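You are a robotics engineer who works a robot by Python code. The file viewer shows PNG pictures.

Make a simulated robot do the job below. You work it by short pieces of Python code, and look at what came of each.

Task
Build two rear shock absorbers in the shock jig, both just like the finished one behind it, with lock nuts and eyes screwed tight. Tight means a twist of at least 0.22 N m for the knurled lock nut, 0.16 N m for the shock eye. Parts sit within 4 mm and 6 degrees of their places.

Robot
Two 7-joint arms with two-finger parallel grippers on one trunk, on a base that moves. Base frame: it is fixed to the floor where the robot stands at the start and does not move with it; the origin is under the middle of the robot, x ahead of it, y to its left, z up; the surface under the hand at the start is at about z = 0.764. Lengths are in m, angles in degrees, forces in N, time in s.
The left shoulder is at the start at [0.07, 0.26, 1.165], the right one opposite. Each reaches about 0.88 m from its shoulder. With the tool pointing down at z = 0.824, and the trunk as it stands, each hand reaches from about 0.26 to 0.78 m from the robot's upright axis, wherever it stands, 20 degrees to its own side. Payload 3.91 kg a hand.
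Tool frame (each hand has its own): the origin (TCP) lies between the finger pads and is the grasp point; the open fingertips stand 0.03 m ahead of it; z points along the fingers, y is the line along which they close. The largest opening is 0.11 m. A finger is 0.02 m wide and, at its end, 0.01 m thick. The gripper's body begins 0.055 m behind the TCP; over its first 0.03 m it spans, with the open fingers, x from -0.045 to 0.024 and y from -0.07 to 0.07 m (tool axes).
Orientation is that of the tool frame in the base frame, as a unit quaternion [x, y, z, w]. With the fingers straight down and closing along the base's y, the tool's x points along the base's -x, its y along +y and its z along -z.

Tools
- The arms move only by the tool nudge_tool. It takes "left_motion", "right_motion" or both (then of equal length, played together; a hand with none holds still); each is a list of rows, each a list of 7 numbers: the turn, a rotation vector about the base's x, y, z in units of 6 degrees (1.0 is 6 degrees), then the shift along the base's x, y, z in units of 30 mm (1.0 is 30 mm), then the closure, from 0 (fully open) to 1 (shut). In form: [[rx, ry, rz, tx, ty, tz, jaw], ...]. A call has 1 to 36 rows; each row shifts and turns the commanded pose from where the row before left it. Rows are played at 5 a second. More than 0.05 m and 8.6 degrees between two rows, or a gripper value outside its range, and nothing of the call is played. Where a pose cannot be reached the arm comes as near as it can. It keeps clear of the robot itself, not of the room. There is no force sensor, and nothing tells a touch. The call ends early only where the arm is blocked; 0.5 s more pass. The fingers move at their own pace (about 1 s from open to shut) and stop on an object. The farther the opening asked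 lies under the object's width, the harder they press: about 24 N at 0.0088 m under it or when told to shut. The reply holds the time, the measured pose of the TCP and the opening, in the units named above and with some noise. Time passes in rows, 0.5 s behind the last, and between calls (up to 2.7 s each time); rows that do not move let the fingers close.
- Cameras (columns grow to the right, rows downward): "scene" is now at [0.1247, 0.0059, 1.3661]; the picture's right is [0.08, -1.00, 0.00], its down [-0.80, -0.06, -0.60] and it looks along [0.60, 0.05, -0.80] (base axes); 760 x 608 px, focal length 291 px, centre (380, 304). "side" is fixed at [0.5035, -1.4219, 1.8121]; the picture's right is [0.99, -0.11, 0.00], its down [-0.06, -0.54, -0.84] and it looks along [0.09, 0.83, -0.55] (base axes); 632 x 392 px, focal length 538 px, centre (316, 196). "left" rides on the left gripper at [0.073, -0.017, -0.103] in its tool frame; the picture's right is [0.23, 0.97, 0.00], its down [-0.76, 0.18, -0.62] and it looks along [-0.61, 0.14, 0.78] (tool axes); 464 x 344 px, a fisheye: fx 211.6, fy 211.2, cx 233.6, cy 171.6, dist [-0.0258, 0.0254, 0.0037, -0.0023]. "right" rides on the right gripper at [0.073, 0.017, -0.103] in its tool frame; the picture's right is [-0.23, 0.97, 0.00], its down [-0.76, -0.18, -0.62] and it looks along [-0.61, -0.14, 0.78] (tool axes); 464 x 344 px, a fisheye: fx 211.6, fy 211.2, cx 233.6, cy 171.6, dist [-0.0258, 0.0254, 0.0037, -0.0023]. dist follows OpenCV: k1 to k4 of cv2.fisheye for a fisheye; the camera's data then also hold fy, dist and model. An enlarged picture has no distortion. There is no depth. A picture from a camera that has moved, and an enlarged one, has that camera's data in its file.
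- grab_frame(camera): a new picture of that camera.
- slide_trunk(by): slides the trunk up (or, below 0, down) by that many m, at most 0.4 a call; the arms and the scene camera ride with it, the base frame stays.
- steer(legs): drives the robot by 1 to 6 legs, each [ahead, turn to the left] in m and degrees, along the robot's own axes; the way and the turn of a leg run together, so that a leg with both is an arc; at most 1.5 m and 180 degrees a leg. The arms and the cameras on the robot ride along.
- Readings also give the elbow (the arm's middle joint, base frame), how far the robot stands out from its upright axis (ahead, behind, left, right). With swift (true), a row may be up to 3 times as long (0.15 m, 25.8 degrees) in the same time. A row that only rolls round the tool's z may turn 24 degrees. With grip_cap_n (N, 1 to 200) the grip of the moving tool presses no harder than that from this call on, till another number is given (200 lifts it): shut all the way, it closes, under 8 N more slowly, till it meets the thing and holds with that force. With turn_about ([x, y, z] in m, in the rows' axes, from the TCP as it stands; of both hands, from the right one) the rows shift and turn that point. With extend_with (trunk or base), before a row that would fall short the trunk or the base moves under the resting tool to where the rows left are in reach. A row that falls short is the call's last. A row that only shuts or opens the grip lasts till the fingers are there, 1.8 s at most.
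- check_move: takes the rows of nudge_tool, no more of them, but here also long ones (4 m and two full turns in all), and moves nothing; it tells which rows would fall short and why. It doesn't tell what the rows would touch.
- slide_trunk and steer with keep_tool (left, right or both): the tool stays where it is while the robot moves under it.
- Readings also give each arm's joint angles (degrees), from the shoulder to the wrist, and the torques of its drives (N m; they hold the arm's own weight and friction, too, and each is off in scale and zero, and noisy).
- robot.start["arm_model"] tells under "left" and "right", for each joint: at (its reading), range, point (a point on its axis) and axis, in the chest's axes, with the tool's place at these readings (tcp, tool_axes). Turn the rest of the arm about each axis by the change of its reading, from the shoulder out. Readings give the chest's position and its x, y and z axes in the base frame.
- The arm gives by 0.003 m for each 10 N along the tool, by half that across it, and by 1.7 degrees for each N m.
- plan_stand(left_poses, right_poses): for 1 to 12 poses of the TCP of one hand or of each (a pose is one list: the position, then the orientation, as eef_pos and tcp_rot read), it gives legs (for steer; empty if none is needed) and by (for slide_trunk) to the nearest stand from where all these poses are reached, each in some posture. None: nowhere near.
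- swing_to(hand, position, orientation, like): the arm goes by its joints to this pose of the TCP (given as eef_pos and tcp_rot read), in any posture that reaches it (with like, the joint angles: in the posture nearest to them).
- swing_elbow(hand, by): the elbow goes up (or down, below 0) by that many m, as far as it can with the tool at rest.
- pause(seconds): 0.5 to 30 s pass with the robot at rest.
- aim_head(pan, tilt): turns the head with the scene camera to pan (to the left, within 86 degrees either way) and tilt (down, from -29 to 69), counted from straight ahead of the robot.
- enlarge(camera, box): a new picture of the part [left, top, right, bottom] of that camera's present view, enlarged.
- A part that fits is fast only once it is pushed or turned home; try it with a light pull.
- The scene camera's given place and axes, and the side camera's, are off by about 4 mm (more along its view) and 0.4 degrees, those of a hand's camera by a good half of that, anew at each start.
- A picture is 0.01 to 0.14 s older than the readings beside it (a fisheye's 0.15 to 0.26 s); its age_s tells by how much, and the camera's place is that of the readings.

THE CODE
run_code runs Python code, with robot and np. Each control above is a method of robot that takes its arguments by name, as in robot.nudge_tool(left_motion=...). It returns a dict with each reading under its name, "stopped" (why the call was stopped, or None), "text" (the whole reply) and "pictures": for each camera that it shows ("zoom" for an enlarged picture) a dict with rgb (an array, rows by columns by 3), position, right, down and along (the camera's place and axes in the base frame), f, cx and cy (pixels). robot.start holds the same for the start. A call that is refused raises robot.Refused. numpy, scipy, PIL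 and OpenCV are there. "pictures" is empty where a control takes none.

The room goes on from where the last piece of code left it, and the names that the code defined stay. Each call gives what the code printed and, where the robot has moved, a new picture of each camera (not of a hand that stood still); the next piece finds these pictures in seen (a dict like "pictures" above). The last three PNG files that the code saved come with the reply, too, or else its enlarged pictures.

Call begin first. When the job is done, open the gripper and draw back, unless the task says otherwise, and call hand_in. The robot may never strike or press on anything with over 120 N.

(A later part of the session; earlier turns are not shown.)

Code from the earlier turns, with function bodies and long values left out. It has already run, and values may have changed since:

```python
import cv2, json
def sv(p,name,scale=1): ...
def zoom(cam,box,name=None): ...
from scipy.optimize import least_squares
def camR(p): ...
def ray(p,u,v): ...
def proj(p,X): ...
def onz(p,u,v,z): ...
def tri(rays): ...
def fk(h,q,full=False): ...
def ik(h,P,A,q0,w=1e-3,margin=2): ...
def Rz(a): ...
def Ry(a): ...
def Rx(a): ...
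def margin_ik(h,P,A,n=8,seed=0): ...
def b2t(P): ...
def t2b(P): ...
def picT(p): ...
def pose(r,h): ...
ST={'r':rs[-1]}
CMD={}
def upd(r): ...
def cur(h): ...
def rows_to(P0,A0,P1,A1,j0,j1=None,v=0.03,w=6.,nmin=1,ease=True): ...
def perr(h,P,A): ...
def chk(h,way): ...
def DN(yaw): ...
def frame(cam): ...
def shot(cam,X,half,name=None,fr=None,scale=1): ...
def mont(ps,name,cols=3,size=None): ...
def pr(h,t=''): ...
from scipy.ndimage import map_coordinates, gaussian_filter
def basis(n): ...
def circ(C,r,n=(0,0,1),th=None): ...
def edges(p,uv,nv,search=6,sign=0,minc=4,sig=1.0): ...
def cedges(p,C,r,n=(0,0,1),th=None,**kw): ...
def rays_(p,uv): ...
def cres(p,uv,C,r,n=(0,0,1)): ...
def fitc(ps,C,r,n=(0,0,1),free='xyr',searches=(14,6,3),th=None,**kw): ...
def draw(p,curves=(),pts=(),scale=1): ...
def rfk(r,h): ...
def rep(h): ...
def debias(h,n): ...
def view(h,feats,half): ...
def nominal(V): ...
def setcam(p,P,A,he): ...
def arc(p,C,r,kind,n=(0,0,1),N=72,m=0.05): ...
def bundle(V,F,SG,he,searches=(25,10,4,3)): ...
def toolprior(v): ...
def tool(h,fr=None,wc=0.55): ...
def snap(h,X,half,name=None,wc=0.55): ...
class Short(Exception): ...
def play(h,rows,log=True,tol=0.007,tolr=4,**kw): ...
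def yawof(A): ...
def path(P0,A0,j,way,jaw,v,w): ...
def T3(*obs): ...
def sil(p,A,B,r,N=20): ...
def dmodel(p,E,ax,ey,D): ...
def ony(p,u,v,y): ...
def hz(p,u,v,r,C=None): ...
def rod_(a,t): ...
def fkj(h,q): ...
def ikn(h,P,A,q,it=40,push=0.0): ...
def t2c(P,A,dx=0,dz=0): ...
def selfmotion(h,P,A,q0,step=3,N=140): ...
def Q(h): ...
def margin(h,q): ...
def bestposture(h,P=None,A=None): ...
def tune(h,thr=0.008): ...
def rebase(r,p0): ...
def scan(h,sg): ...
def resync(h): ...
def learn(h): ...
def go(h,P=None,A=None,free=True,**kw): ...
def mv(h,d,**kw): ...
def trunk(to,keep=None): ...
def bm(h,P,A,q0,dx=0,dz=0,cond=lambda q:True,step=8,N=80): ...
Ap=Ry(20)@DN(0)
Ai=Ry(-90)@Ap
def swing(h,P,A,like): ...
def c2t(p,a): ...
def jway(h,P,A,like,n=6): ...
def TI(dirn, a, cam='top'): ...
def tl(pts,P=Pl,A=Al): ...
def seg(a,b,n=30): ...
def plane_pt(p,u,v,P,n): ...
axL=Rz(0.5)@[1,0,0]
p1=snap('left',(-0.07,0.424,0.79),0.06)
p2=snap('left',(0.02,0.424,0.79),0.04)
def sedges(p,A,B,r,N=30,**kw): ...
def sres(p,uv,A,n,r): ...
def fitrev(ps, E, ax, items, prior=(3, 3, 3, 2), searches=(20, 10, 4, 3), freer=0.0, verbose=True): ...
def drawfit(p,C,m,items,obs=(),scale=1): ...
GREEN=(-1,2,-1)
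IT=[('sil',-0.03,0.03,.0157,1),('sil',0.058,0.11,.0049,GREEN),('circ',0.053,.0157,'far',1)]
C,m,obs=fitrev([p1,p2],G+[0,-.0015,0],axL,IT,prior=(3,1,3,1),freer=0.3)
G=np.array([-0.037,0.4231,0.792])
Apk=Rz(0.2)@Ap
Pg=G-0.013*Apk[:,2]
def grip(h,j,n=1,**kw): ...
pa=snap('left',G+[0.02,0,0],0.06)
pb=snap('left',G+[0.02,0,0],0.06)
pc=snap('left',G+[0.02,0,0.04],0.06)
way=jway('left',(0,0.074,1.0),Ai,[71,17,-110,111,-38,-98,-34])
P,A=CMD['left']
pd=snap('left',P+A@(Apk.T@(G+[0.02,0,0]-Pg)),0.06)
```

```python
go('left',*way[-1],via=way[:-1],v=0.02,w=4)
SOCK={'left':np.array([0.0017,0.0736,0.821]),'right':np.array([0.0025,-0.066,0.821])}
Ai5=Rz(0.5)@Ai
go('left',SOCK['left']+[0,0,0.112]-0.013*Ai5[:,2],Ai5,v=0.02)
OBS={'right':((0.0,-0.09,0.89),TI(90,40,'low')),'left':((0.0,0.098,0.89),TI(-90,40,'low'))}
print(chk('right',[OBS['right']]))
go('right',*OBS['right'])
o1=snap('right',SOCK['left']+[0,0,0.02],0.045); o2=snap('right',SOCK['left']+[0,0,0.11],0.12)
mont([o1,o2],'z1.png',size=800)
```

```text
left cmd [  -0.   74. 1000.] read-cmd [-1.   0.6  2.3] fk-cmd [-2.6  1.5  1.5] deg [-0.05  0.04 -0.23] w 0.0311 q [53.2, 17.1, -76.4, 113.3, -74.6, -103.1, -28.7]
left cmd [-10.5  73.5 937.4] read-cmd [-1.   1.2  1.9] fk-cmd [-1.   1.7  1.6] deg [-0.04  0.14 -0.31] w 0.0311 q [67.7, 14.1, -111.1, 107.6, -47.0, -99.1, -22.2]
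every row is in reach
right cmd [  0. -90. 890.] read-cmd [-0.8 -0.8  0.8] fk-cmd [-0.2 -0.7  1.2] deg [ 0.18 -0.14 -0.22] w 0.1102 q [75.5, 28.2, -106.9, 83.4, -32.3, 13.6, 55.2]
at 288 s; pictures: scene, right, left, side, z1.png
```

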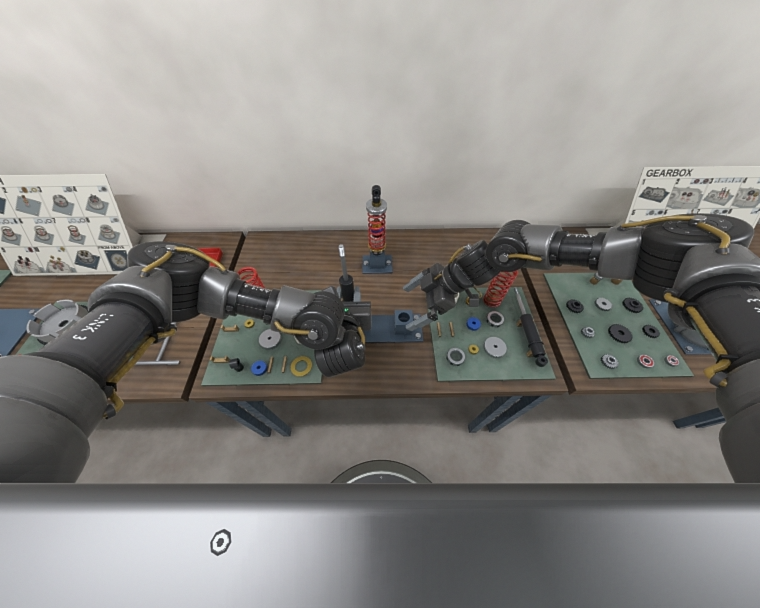

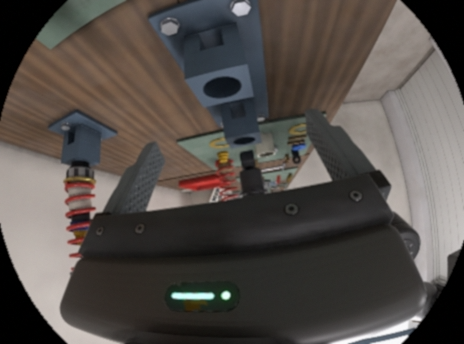

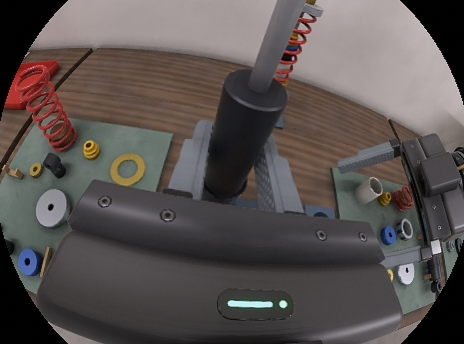

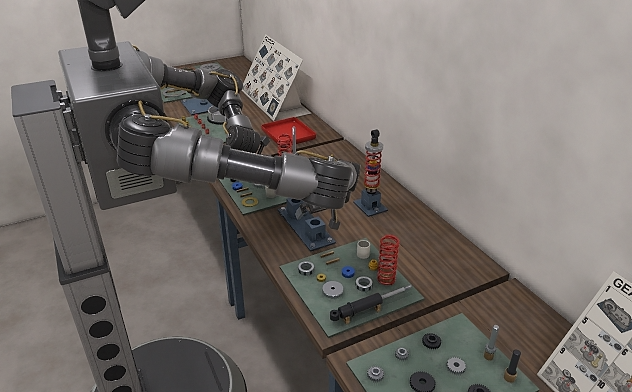

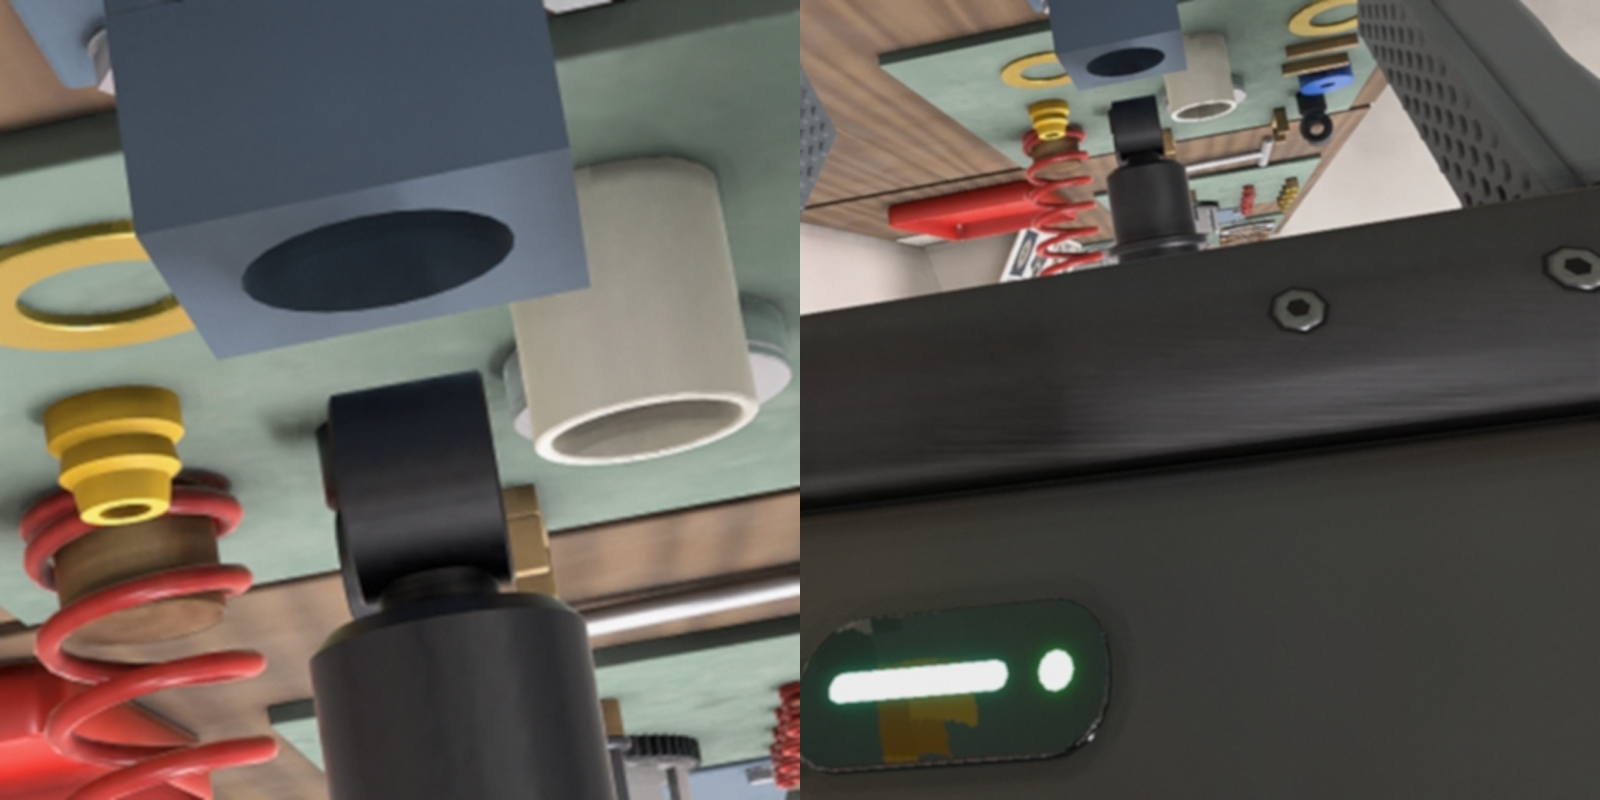

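```python
def upright(p,X,half,size=600,up=(0,0,1)):
    al=np.array(X,float)-p['position']; d=np.linalg.norm(al); al/=d; rt=np.cross(al,up); rt/=np.linalg.norm(rt); dn=np.cross(al,rt)
    q=dict(position=p['position'],right=rt,down=dn,along=al,f=size/2*d/half,cx=size/2,cy=size/2,cam=p.get('cam'),tool=p.get('tool'))
    K=lambda c:np.array([[c['f'],0,c['cx']-.5],[0,c['f'],c['cy']-.5],[0,0,1]])
    H=K(q)@camR(q).T@camR(p)@np.linalg.inv(K(p)); q['rgb']=cv2.warpPerspective(p['rgb'],H,(size,size),flags=cv2.INTER_CUBIC); return q
def gam(p,g=0.6):
    q=dict(p); q['rgb']=(255*(p['rgb']/255.)**g).astype(np.uint8); return q
OB2=((0.07,-0.04,0.89),TI(130,25,'low'))
print(chk('right',[OB2]))
go('right',*OB2)
o3=snap('right',SOCK['left']+[0,0,0.02],0.045)
u1=upright(o1,SOCK['left']+[0,0,0.02],0.04); u3=upright(o3,SOCK['left']+[0,0,0.02],0.04)
print(o1['position'],o3['position'])
mont([gam(u1),gam(u3)],'z1.png')
```

```text
every row is in reach
right cmd [ 70. -40. 890.] read-cmd [-1.3  0.6 -0.1] fk-cmd [-1.7  0.4 -0.4] deg [-0.01 -0.2   0.01] w 0.1102 q [81.8, -9.8, -141.5, 30.3, -38.5, 59.2, 25.6]
[-0.0204 -0.2123  0.9247] [ 0.1241 -0.1352  0.9549]
at 290 s; pictures: scene, right, side, z1.png
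```

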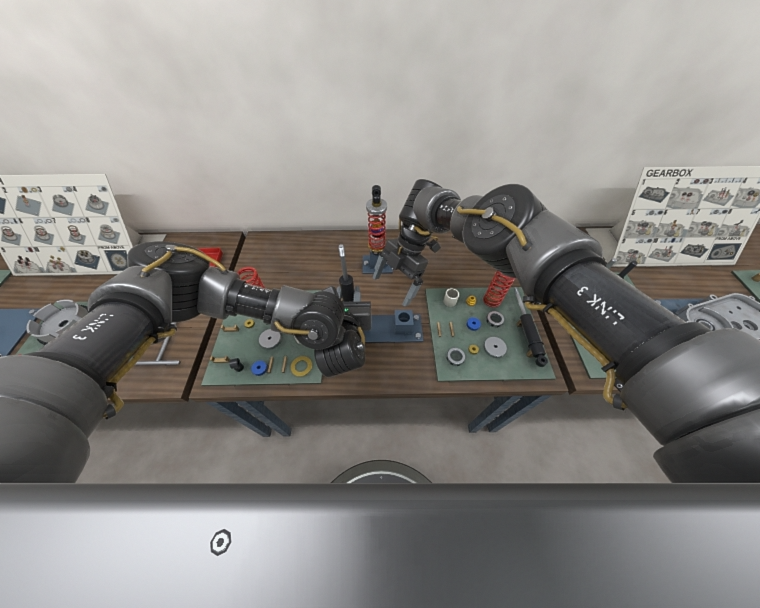

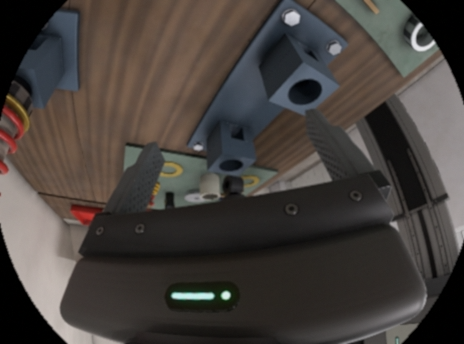

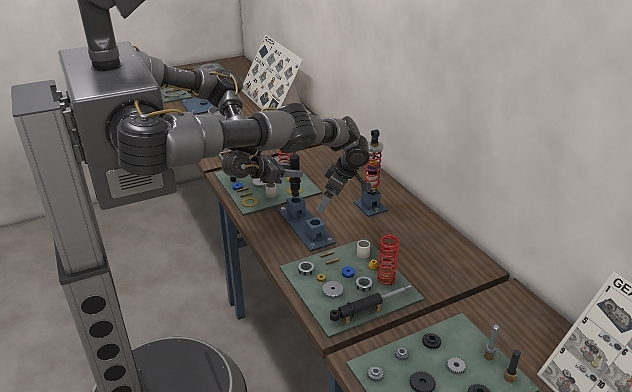

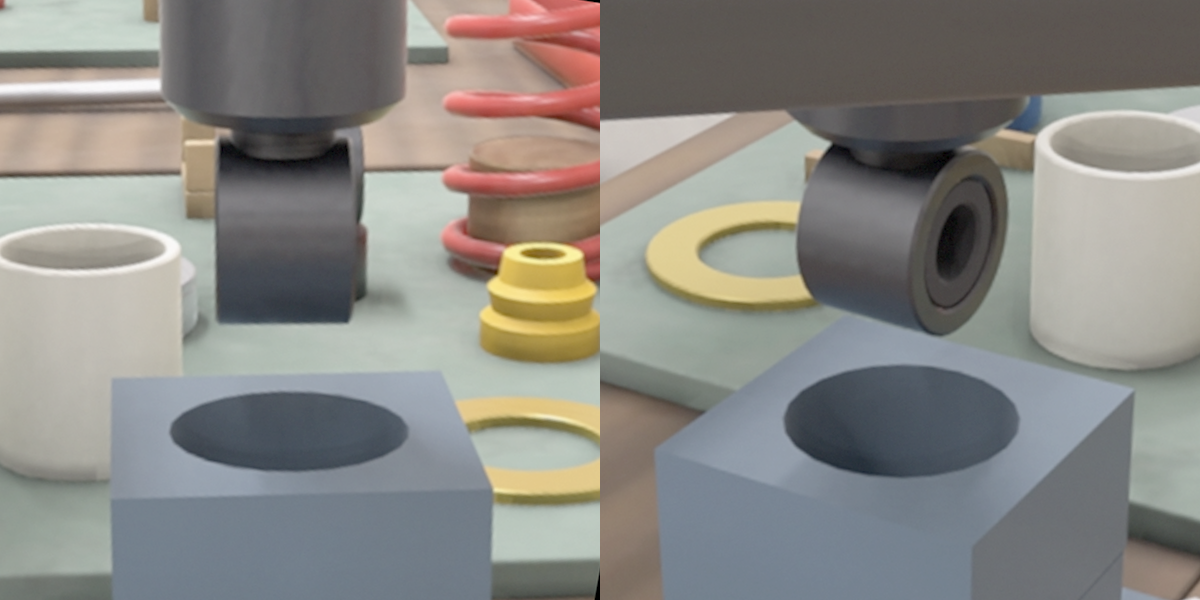

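```python
mv('left',(0.55,-1.4,-10),v=0.005)
o3=snap('right',SOCK['left']+[0,0,0.02],0.045)
go('right',*OBS['right'])
o1=snap('right',SOCK['left']+[0,0,0.02],0.045)
def grid(p,X,half,size=600,g=0.6,lines=True):
    u=gam(upright(p,X,half,size),g); im=u['rgb'].copy()
    if lines:
        for x in range(0,size,50): cv2.line(im,(x,0),(x,8),(255,255,0),1); cv2.line(im,(0,x),(8,x),(255,255,0),1)
    u['rgb']=im; return u
def dampoff(p,S,s0,s1):
    # sideways offset of the damper body from the bore, as this picture shows it
    x,e,E=fitc(p,S,0.0161,free='xy',searches=(14,7,3),sign=1,th=lambda p,x:arc(p,x[:3],x[3],'near',m=0.3))
    C,m,obs=fitrev(p,x[:3],(0,0,1),[('sil',s0,s1,.0157,0)],prior=(2,2,1,0.5),searches=(12,6,3),verbose=False)
    al=x[:3]-p['position']; rt=np.cross(al,[0,0,1]); rt/=np.linalg.norm(rt); mid=C+m*(s0+s1)/2
    print('bore',(x[:3]*1000).round(1),'right',rt[:2].round(3),'offset mm',round((mid-x[:3])@rt*1000,2),'lean deg',round(np.degrees(m@rt),2))
    return draw(p,[circ(x[:3],x[3])],[e for _,_,e in obs])
d1=dampoff(o1,SOCK['left'],0.036,0.055); d3=dampoff(o3,SOCK['left'],0.034,0.040)
mont([grid(o1,SOCK['left']+[0,0,0.02],0.04),grid(o3,SOCK['left']+[0,0,0.02],0.04),d1,d3],'z1.png',2)
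```

```text
left cmd [-10.2  72.4 927.9] read-cmd [-1.7  0.9  0.4] fk-cmd [-1.1  1.3  1.8] deg [-0.03  0.1  -0.23] w 0.0311 q [68.0, 13.0, -112.9, 106.1, -47.0, -98.7, -20.2]
right cmd [ -0. -90. 890.] read-cmd [-0.6 -3.  -0.4] fk-cmd [-0.4 -2.4  1.5] deg [-0.23  0.02 -0.2 ] w 0.1102 q [73.7, 28.4, -103.6, 82.5, -35.4, 13.3, 53.1]
bore [  1.8  75.9 821. ] right [ 0.997 -0.075] offset mm -0.55 lean deg -0.0
bore [ -0.   76.3 821. ] right [0.863 0.506] offset mm -0.55 lean deg -0.11
at 294 s; pictures: scene, right, left, side, z1.png
```

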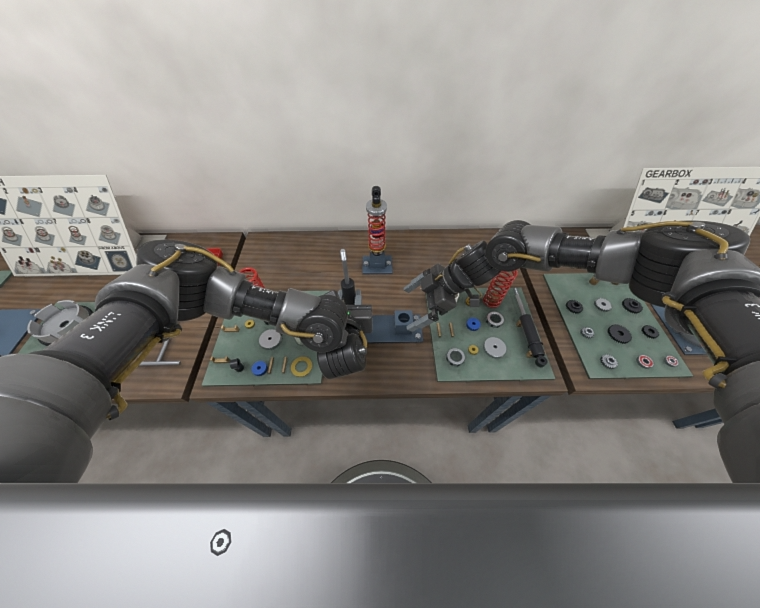

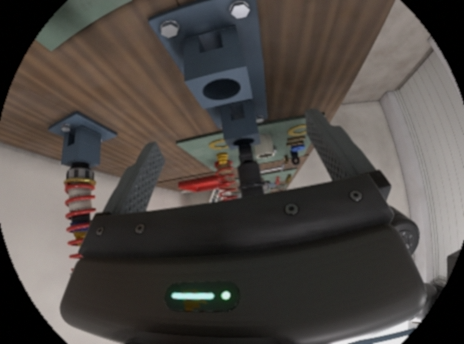

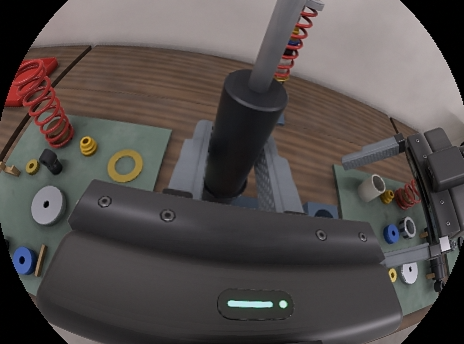

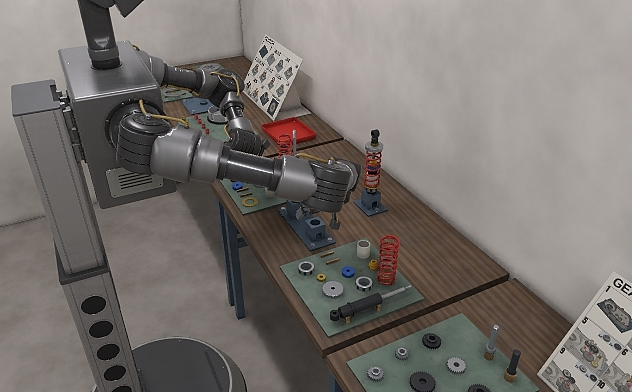

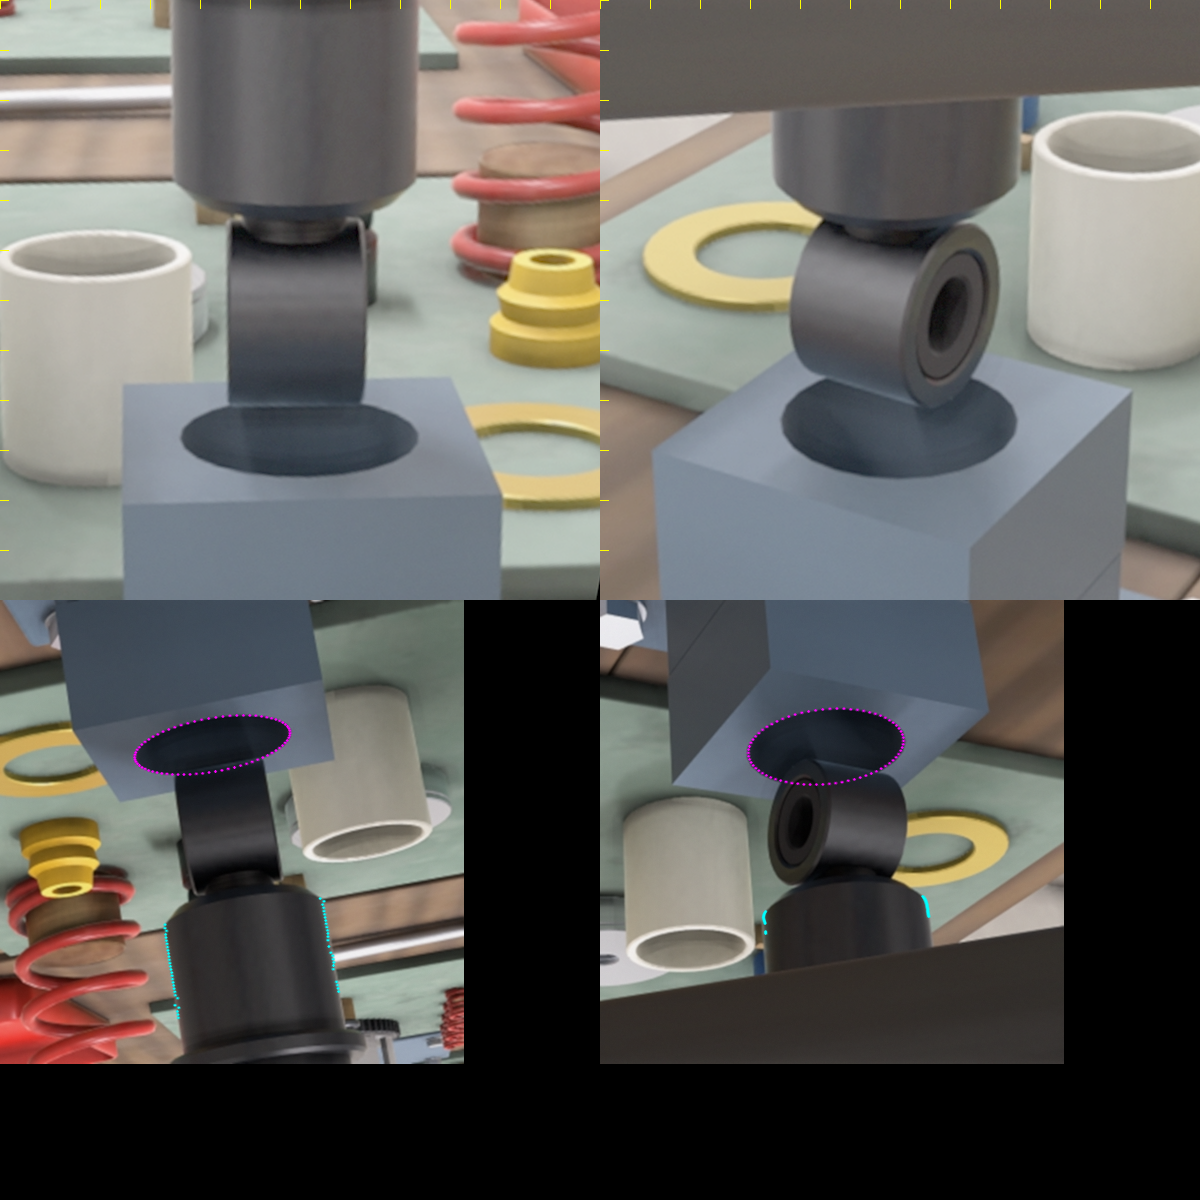

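```python
def fiteye(p,C,psi,items,searches=(8,4,3),name=None):
    n=Rz(psi)@[1,0,0]
    Cc,m,obs=fitrev(p,C,n,items,prior=(2,2,2,5),searches=searches,freer=0.3)
    print('heading',np.degrees(np.arctan2(m[1],m[0])).round(2),'pitch',np.degrees(np.arcsin(m[2])).round(2))
    return Cc,m,obs
u3=upright(o3,SOCK['left']+[0,0,0.02],0.04)
c0=plane_pt(u3,951-600,314,np.array([0.0,0,0])+[0.0085,0,0],np.array([1.,0,0])); print(c0)
oz=snap('right',SOCK['left']+[0,0,0.016],0.02)
ITE=[('circ',0,.012,'all',0),('circ',0,.0086,'all',0),('circ',0,.0048,'all',0)]
Cc,m,obs=fiteye(o3,c0,-2,ITE[:1],searches=(5,3,2.5))
mont([cv2.resize(drawfit(gam(o3),Cc,m,ITE,(),3)[350:950,350:950],(700,700)),grid(oz,SOCK['left']+[0,0,0.016],0.02,700,0.5)],'z1.png')
```

```text
[0.0085 0.0754 0.8398]
fit [  9.02  74.51 839.98] axis [ 0.9985 -0.0533  0.0078] dr [0.45] n 58 inl 0.97
heading -3.06 pitch 0.44
at 294 s; pictures: z1.png
```

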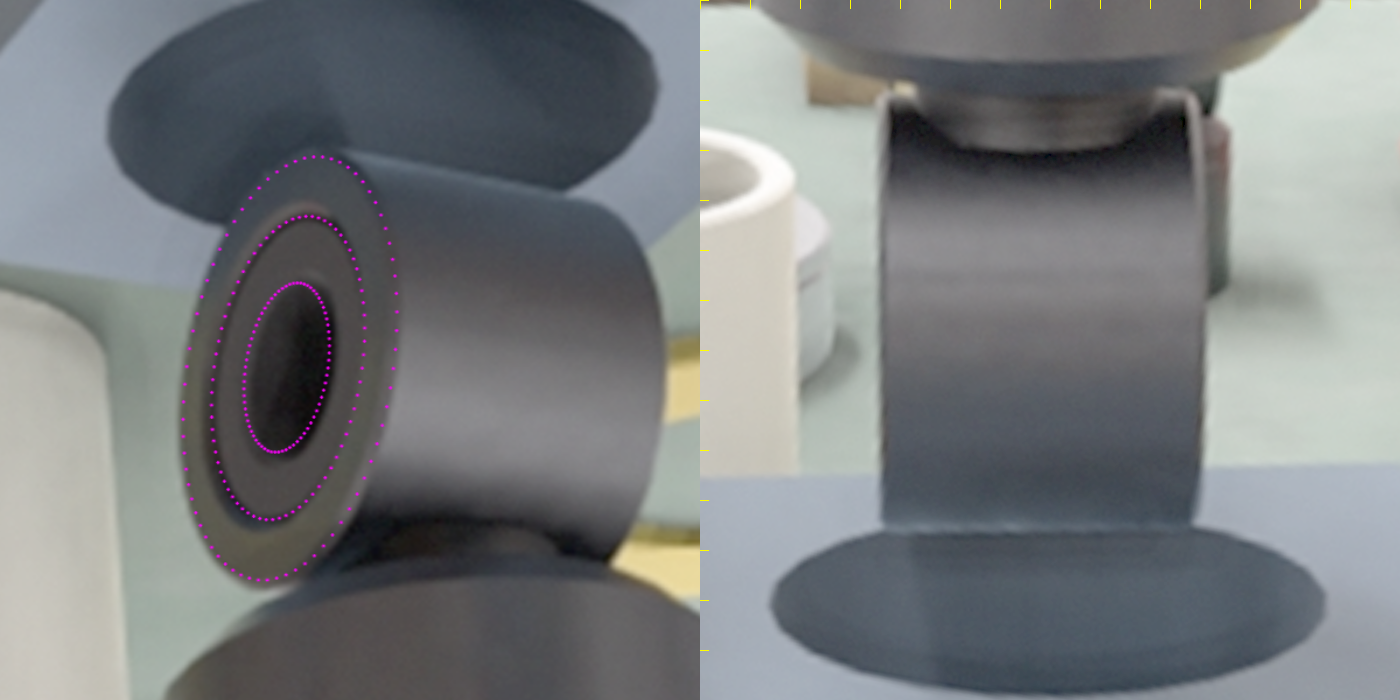

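```python
def rotabout(h,C,R,d=(0,0,0),**kw):
    P,A=CMD[h]; return go(h,np.array(C)+R@(P-C)+np.array(d)/1000.,R@A,free=False,**kw)
P,A=CMD['left']; rotabout('left',P+0.013*A[:,2],Rz(3.6),(0.55,0.1,-8),v=0.005)
def watchL(name=None):
    o=snap('right',SOCK['left']+[0,0,0.02],0.045); return o
ims=[]
o=watchL(); dampoff(o,SOCK['left'],0.028,0.046); ims.append(grid(o,SOCK['left']+[0,0,0.02],0.04,450))
print(ST['r']['left_joint torques'])
mv('left',(0,0,-12),v=0.004); print(ST['r']['left_joint torques'])
o=watchL(); dampoff(o,SOCK['left'],0.016,0.034); ims.append(grid(o,SOCK['left']+[0,0,0.02],0.04,450))
mont(ims,'z1.png')
```

```text
left cmd [ -9.6  71.7 919.9] read-cmd [-1.8  0.1 -0.1] fk-cmd [-0.9  1.7  1.6] deg [ 0.16 -0.2  -0.09] w 0.0311 q [64.8, 12.4, -110.5, 103.0, -45.8, -100.7, -22.3]
bore [  1.8  76.5 821. ] right [ 0.997 -0.073] offset mm 0.62 lean deg 0.2
[22.38, -0.6, 9.93, 1.0, 0.17, -1.87, -0.15]
left cmd [ -9.6  71.7 907.9] read-cmd [-0.4  0.7  0.1] fk-cmd [-0.1  1.4  2.7] deg [-0.   -0.18 -0.06] w 0.0311 q [65.3, 11.1, -113.2, 101.0, -45.6, -99.8, -19.5]
[21.74, -0.26, 10.22, 0.72, 0.18, -1.94, -0.17]
bore [  1.8  76.6 821. ] right [ 0.997 -0.073] offset mm 0.95 lean deg -0.02
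at 296 s; pictures: scene, left, side, z1.png
```

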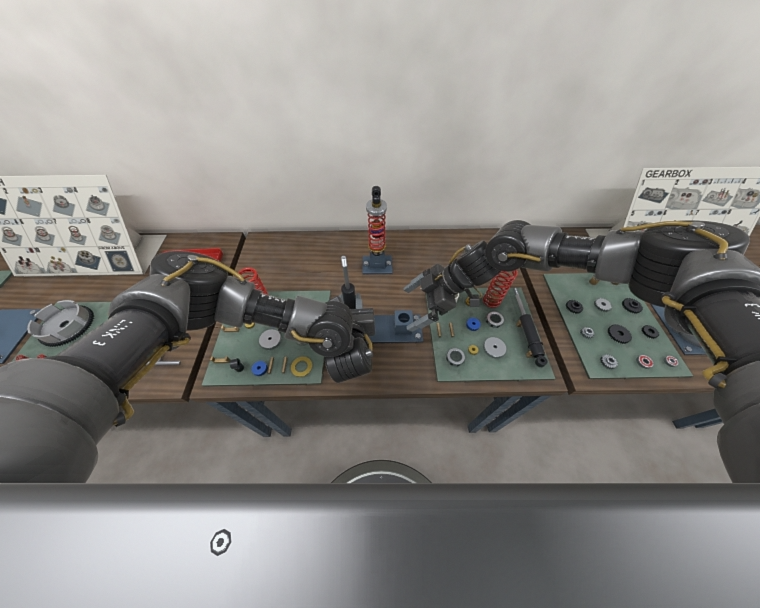

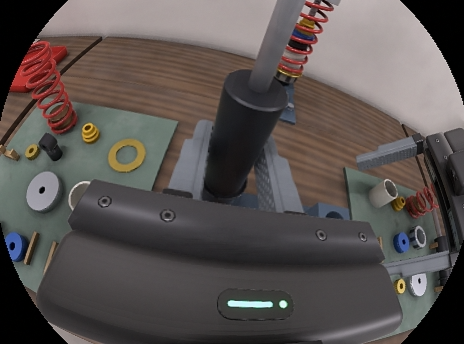

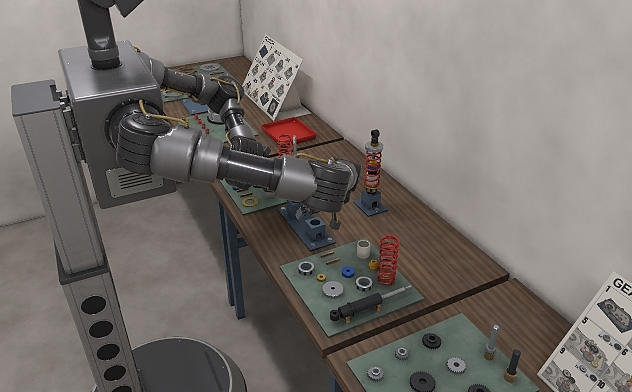

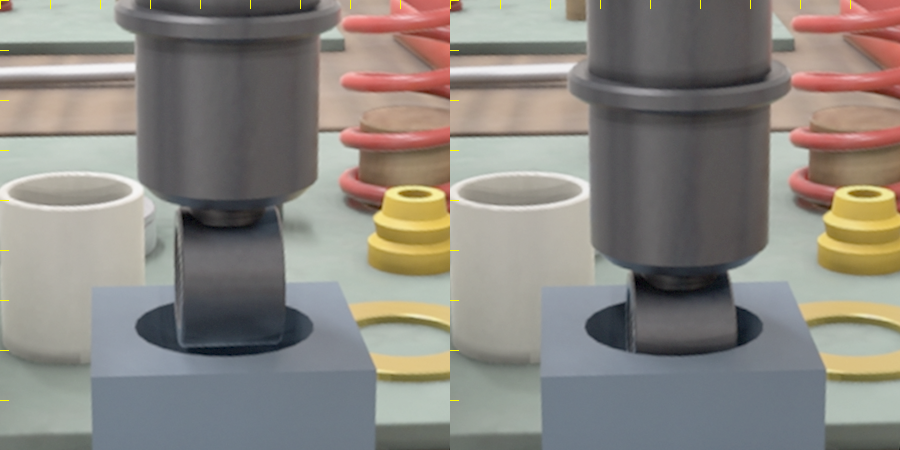

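```python
def flange(o,S,zg):
    # height of the flange over the socket's top, from the widest rows of the upright picture
    u=upright(o,S+[0,0,0.02],0.04,600); G=gaussian_filter(u['rgb'].astype(float).mean(2),1.5)
    return u
def track(ref,new,box):
    a=cv2.cvtColor(ref,cv2.COLOR_RGB2GRAY).astype(np.float32); b=cv2.cvtColor(new,cv2.COLOR_RGB2GRAY).astype(np.float32)
    x0,y0,x1,y1=box; m=cv2.matchTemplate(b,a[y0:y1,x0:x1],cv2.TM_CCOEFF_NORMED); _,mx,_,l=cv2.minMaxLoc(m)
    return l[0]-x0,l[1]-y0,round(mx,2)
SLp=SOCK['left']+[0,0,0.02]
ref=upright(o,SLp,0.04)['rgb']; ims=[]
for k,d in enumerate([(-0.8,0,-3),(0,0,-3),(0,0,-3),(0,0,-3)]):
    mv('left',d,v=0.003,quiet=True); o=watchL(); u=upright(o,SLp,0.04)['rgb']; tr=track(ref,u,(200,90,420,170))
    print(k,'cmd z',round(CMD['left'][0][2]*1000,1),'moved mm',round(tr[0]/7.9,2),round(tr[1]/7.5,2),tr[2],ST['r']['left_joint torques'])
    ims.append(grid(o,SLp,0.04,450))
mont(ims,'z1.png',4)
```

```text
0 cmd z 904.9 moved mm -0.89 3.2 0.99 [21.62, -0.24, 10.14, 0.72, 0.19, -1.89, -0.18]
1 cmd z 901.9 moved mm -1.01 6.93 0.99 [22.38, -1.05, 9.49, 0.67, 0.12, -1.81, -0.12]
2 cmd z 898.9 moved mm -0.63 9.47 0.98 [22.34, -0.62, 9.7, 0.35, 0.16, -1.88, -0.19]
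3 cmd z 895.9 moved mm -0.38 12.67 0.98 [21.67, -0.84, 9.76, 0.41, 0.24, -2.01, -0.17]
at 299 s; pictures: scene, left, side, z1.png
```

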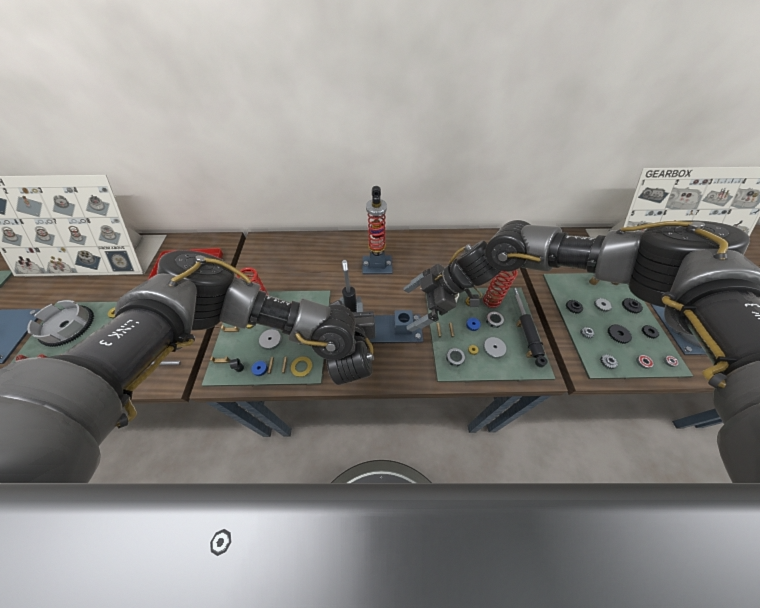

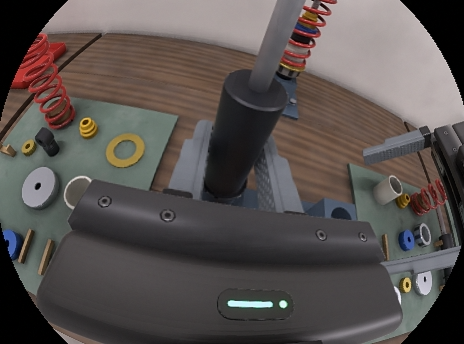

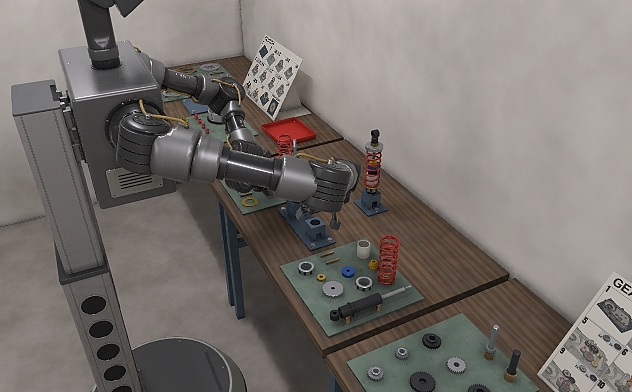

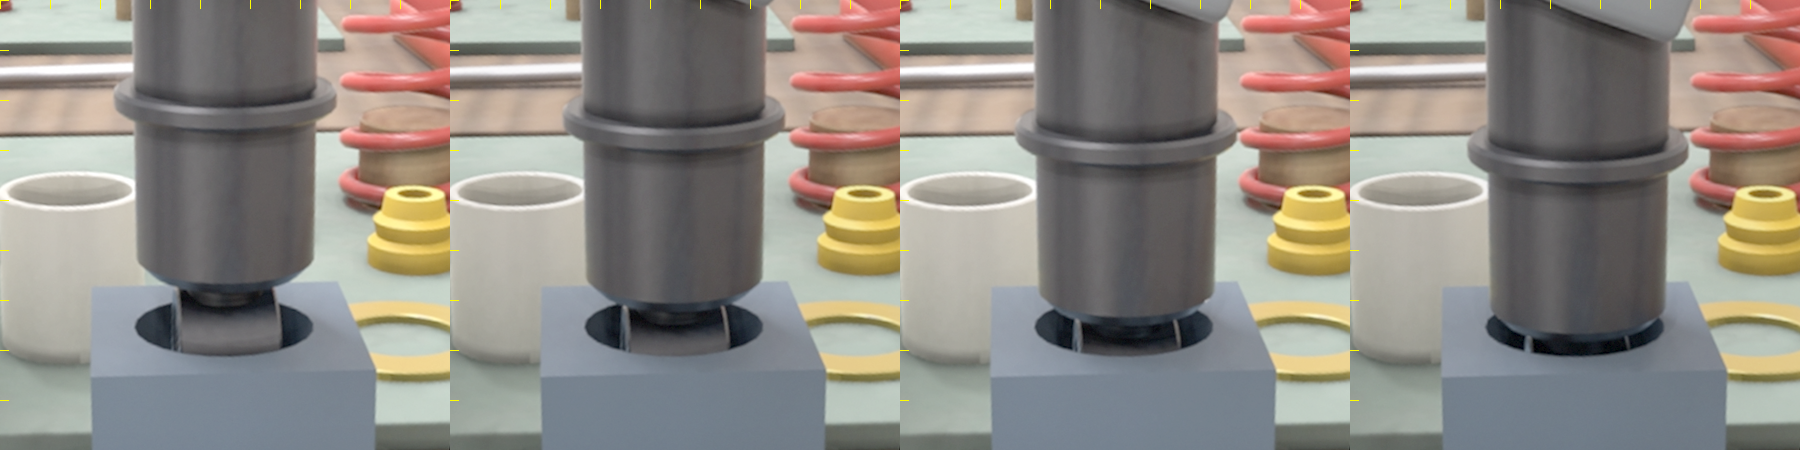

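```python
ims=[]
def stepwatch(h,steps,ref,box,X,ob,lagmax=2.0,z0=None):
    ims=[]
    for k,d in enumerate(steps):
        mv(h,d,v=0.003,quiet=True); o=snap(ob,X,0.045); u=upright(o,X,0.04)['rgb']; tr=track(ref,u,box)
        lag=(z0-CMD[h][0][2])*1000-tr[1]/7.4
        print(k,'cmd z',round(CMD[h][0][2]*1000,1),'moved mm',round(tr[0]/7.9,2),round(tr[1]/7.4,2),tr[2],'lag',round(lag,1),ST['r'][h+'_joint torques'])
        ims.append(grid(o,X,0.04,450))
        if lag>lagmax: break
    return ims
ims=stepwatch('left',[(-0.4,0,-3)]+[(0,0,-3)]*7,ref,(200,90,420,170),SLp,'right',z0=0.9079+0.0006,lagmax=1.5)
mont(ims,'z1.png',4)
```

```text
0 cmd z 892.9 moved mm -1.27 16.76 0.97 lag -1.2 [21.85, -0.37, 9.84, 0.72, 0.12, -1.9, -0.2]
1 cmd z 889.9 moved mm -1.39 20.41 0.96 lag -1.8 [21.9, -1.01, 8.83, 0.64, 0.16, -1.91, -0.15]
2 cmd z 886.9 moved mm -1.27 22.97 0.95 lag -1.4 [21.45, -0.88, 8.32, 1.03, 0.08, -1.7, -0.21]
3 cmd z 883.9 moved mm -1.52 24.73 0.93 lag -0.1 [21.27, -0.74, 8.41, 0.59, 0.17, -1.78, -0.16]
4 cmd z 880.9 moved mm -1.52 27.84 0.92 lag -0.2 [21.51, -1.17, 8.63, 0.46, 0.16, -1.86, -0.16]
5 cmd z 877.9 moved mm -1.65 30.54 0.91 lag 0.0 [21.27, -0.44, 9.38, 0.47, -0.04, -1.86, -0.15]
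6 cmd z 874.9 moved mm -1.65 34.46 0.89 lag -0.9 [21.85, -0.93, 8.25, 0.37, 0.13, -1.81, -0.15]
7 cmd z 871.9 moved mm -1.65 36.62 0.87 lag -0.0 [19.52, -0.64, 8.3, 0.75, 0.03, -1.32, -0.18]
at 306 s; pictures: scene, left, side, z1.png
```

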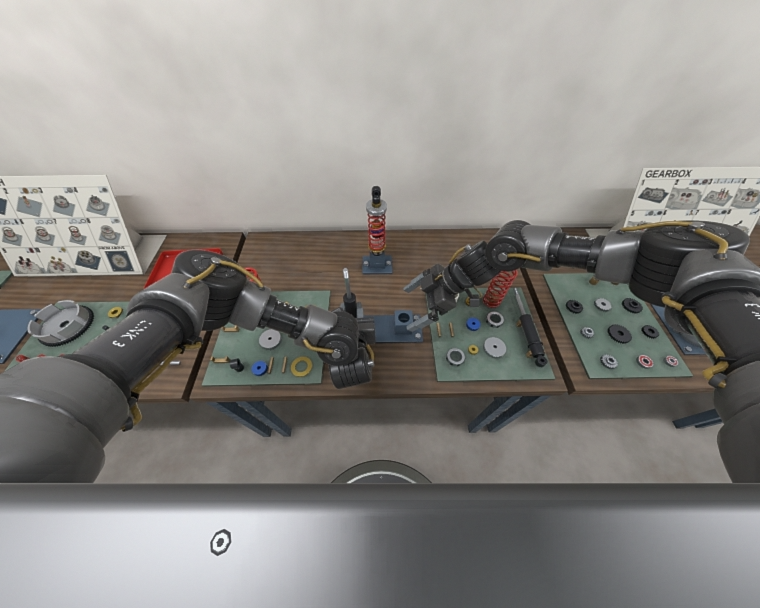

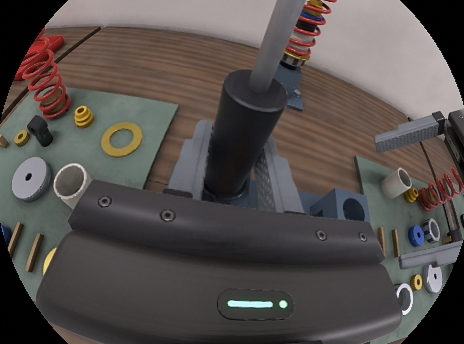

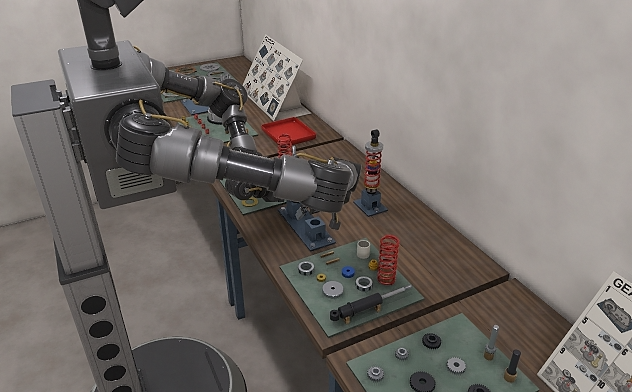

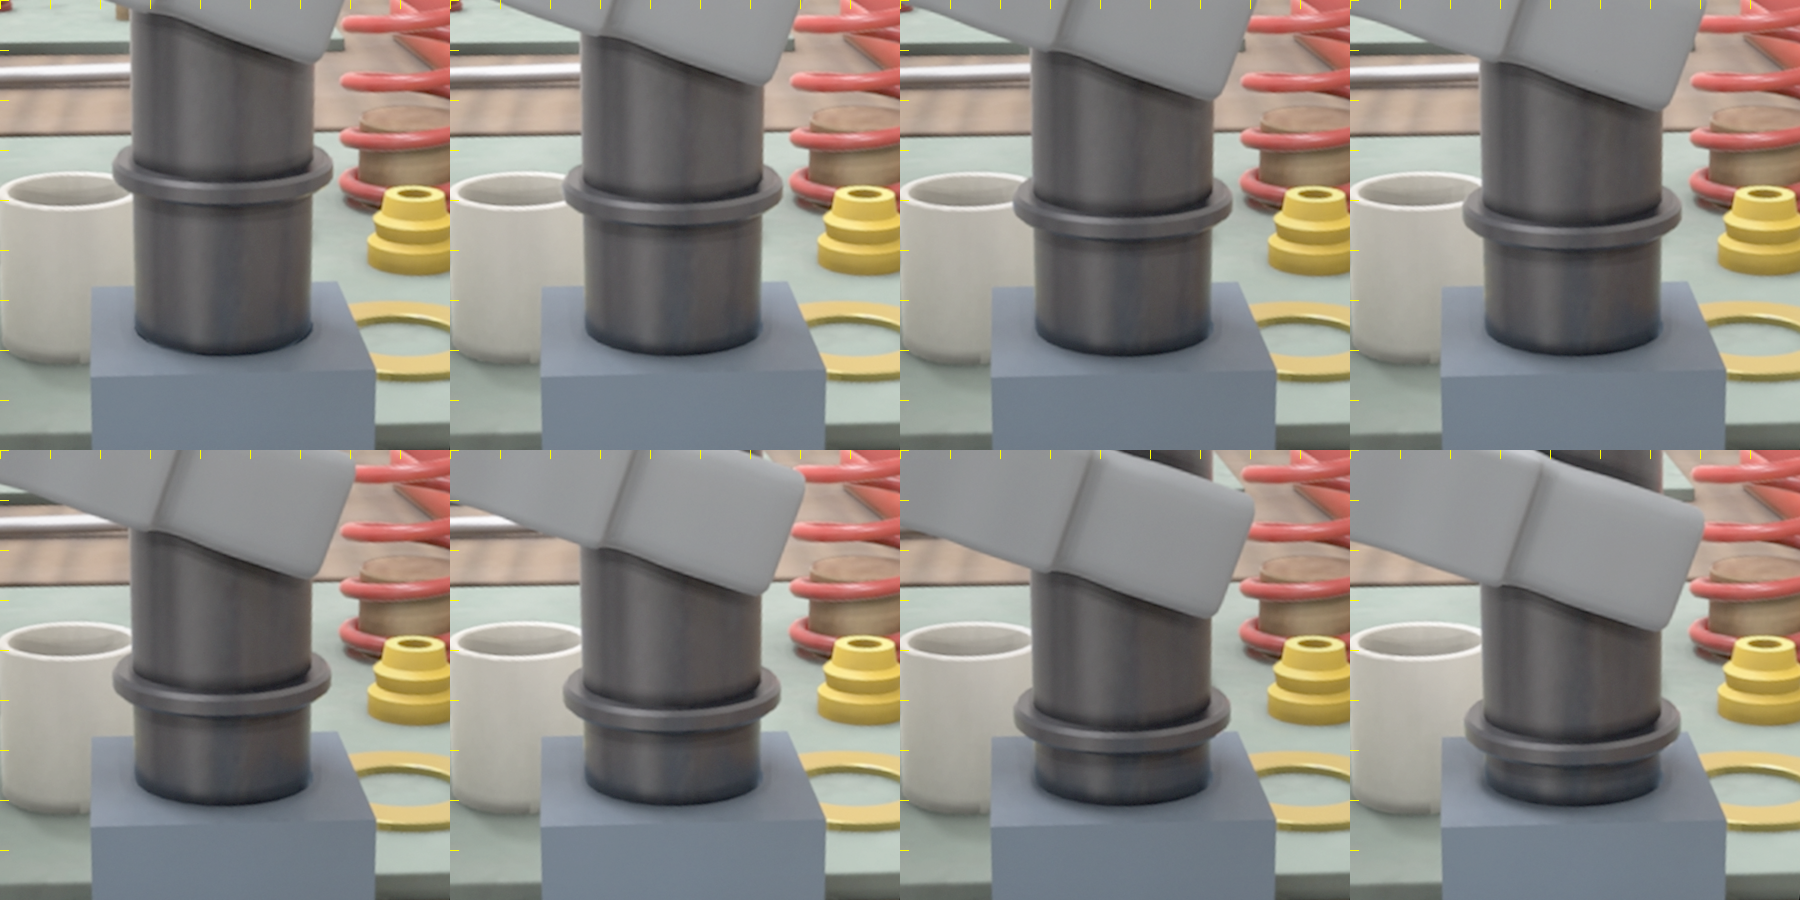

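```python
ims=stepwatch('left',[(0,0,-1.5)]*2,ref,(200,90,420,170),SLp,'right',z0=0.9079+0.0006,lagmax=3)
mv('left',(0,0,3))
grip('left',0.62); grip('left',0.45)
o=snap('right',SLp,0.045); print(track(ref,upright(o,SLp,0.04)['rgb'],(200,90,420,170))); ims.append(grid(o,SLp,0.04,450))
P,A=CMD['left']
go('left',P+[-0.035,0,0.035],v=0.015); 
go('left',P+[-0.055,0,0.10],v=0.02)
o=snap('right',SLp,0.045); ims.append(grid(o,SLp,0.04,450))
mont(ims,'z1.png',4)
```

```text
0 cmd z 870.4 moved mm -1.14 36.08 0.88 lag 2.0 [17.27, -0.82, 6.66, 0.68, -0.02, -0.35, -0.15]
1 cmd z 868.9 moved mm -1.14 37.16 0.87 lag 2.4 [14.67, -0.18, 5.45, 0.58, -0.13, 0.64, -0.14]
left cmd [-10.8  71.7 871.9] read-cmd [-1.1 -0.   2.9] fk-cmd [-1.1 -0.3  2.6] deg [-0.02 -0.53 -0.33] w 0.0314 q [65.7, 6.8, -121.4, 94.8, -44.3, -97.4, -12.5]
left width 0.0417
left width 0.0603
(-5, 271, 0.88)
left cmd [-45.8  71.7 906.9] read-cmd [-2.2  0.9  1.4] fk-cmd [-2.2  1.2  2.3] deg [-0.03 -0.17 -0.21] w 0.0603 q [65.7, 11.4, -119.8, 107.5, -28.2, -105.4, -30.8]
left cmd [-65.8  71.7 971.9] read-cmd [0.1 1.5 1.8] fk-cmd [-1.   0.6  0.9] deg [ 0.   -0.14 -0.02] w 0.0603 q [64.6, 16.1, -110.1, 119.7, -24.4, -112.4, -45.2]
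at 313 s; pictures: scene, left, side, z1.png
```

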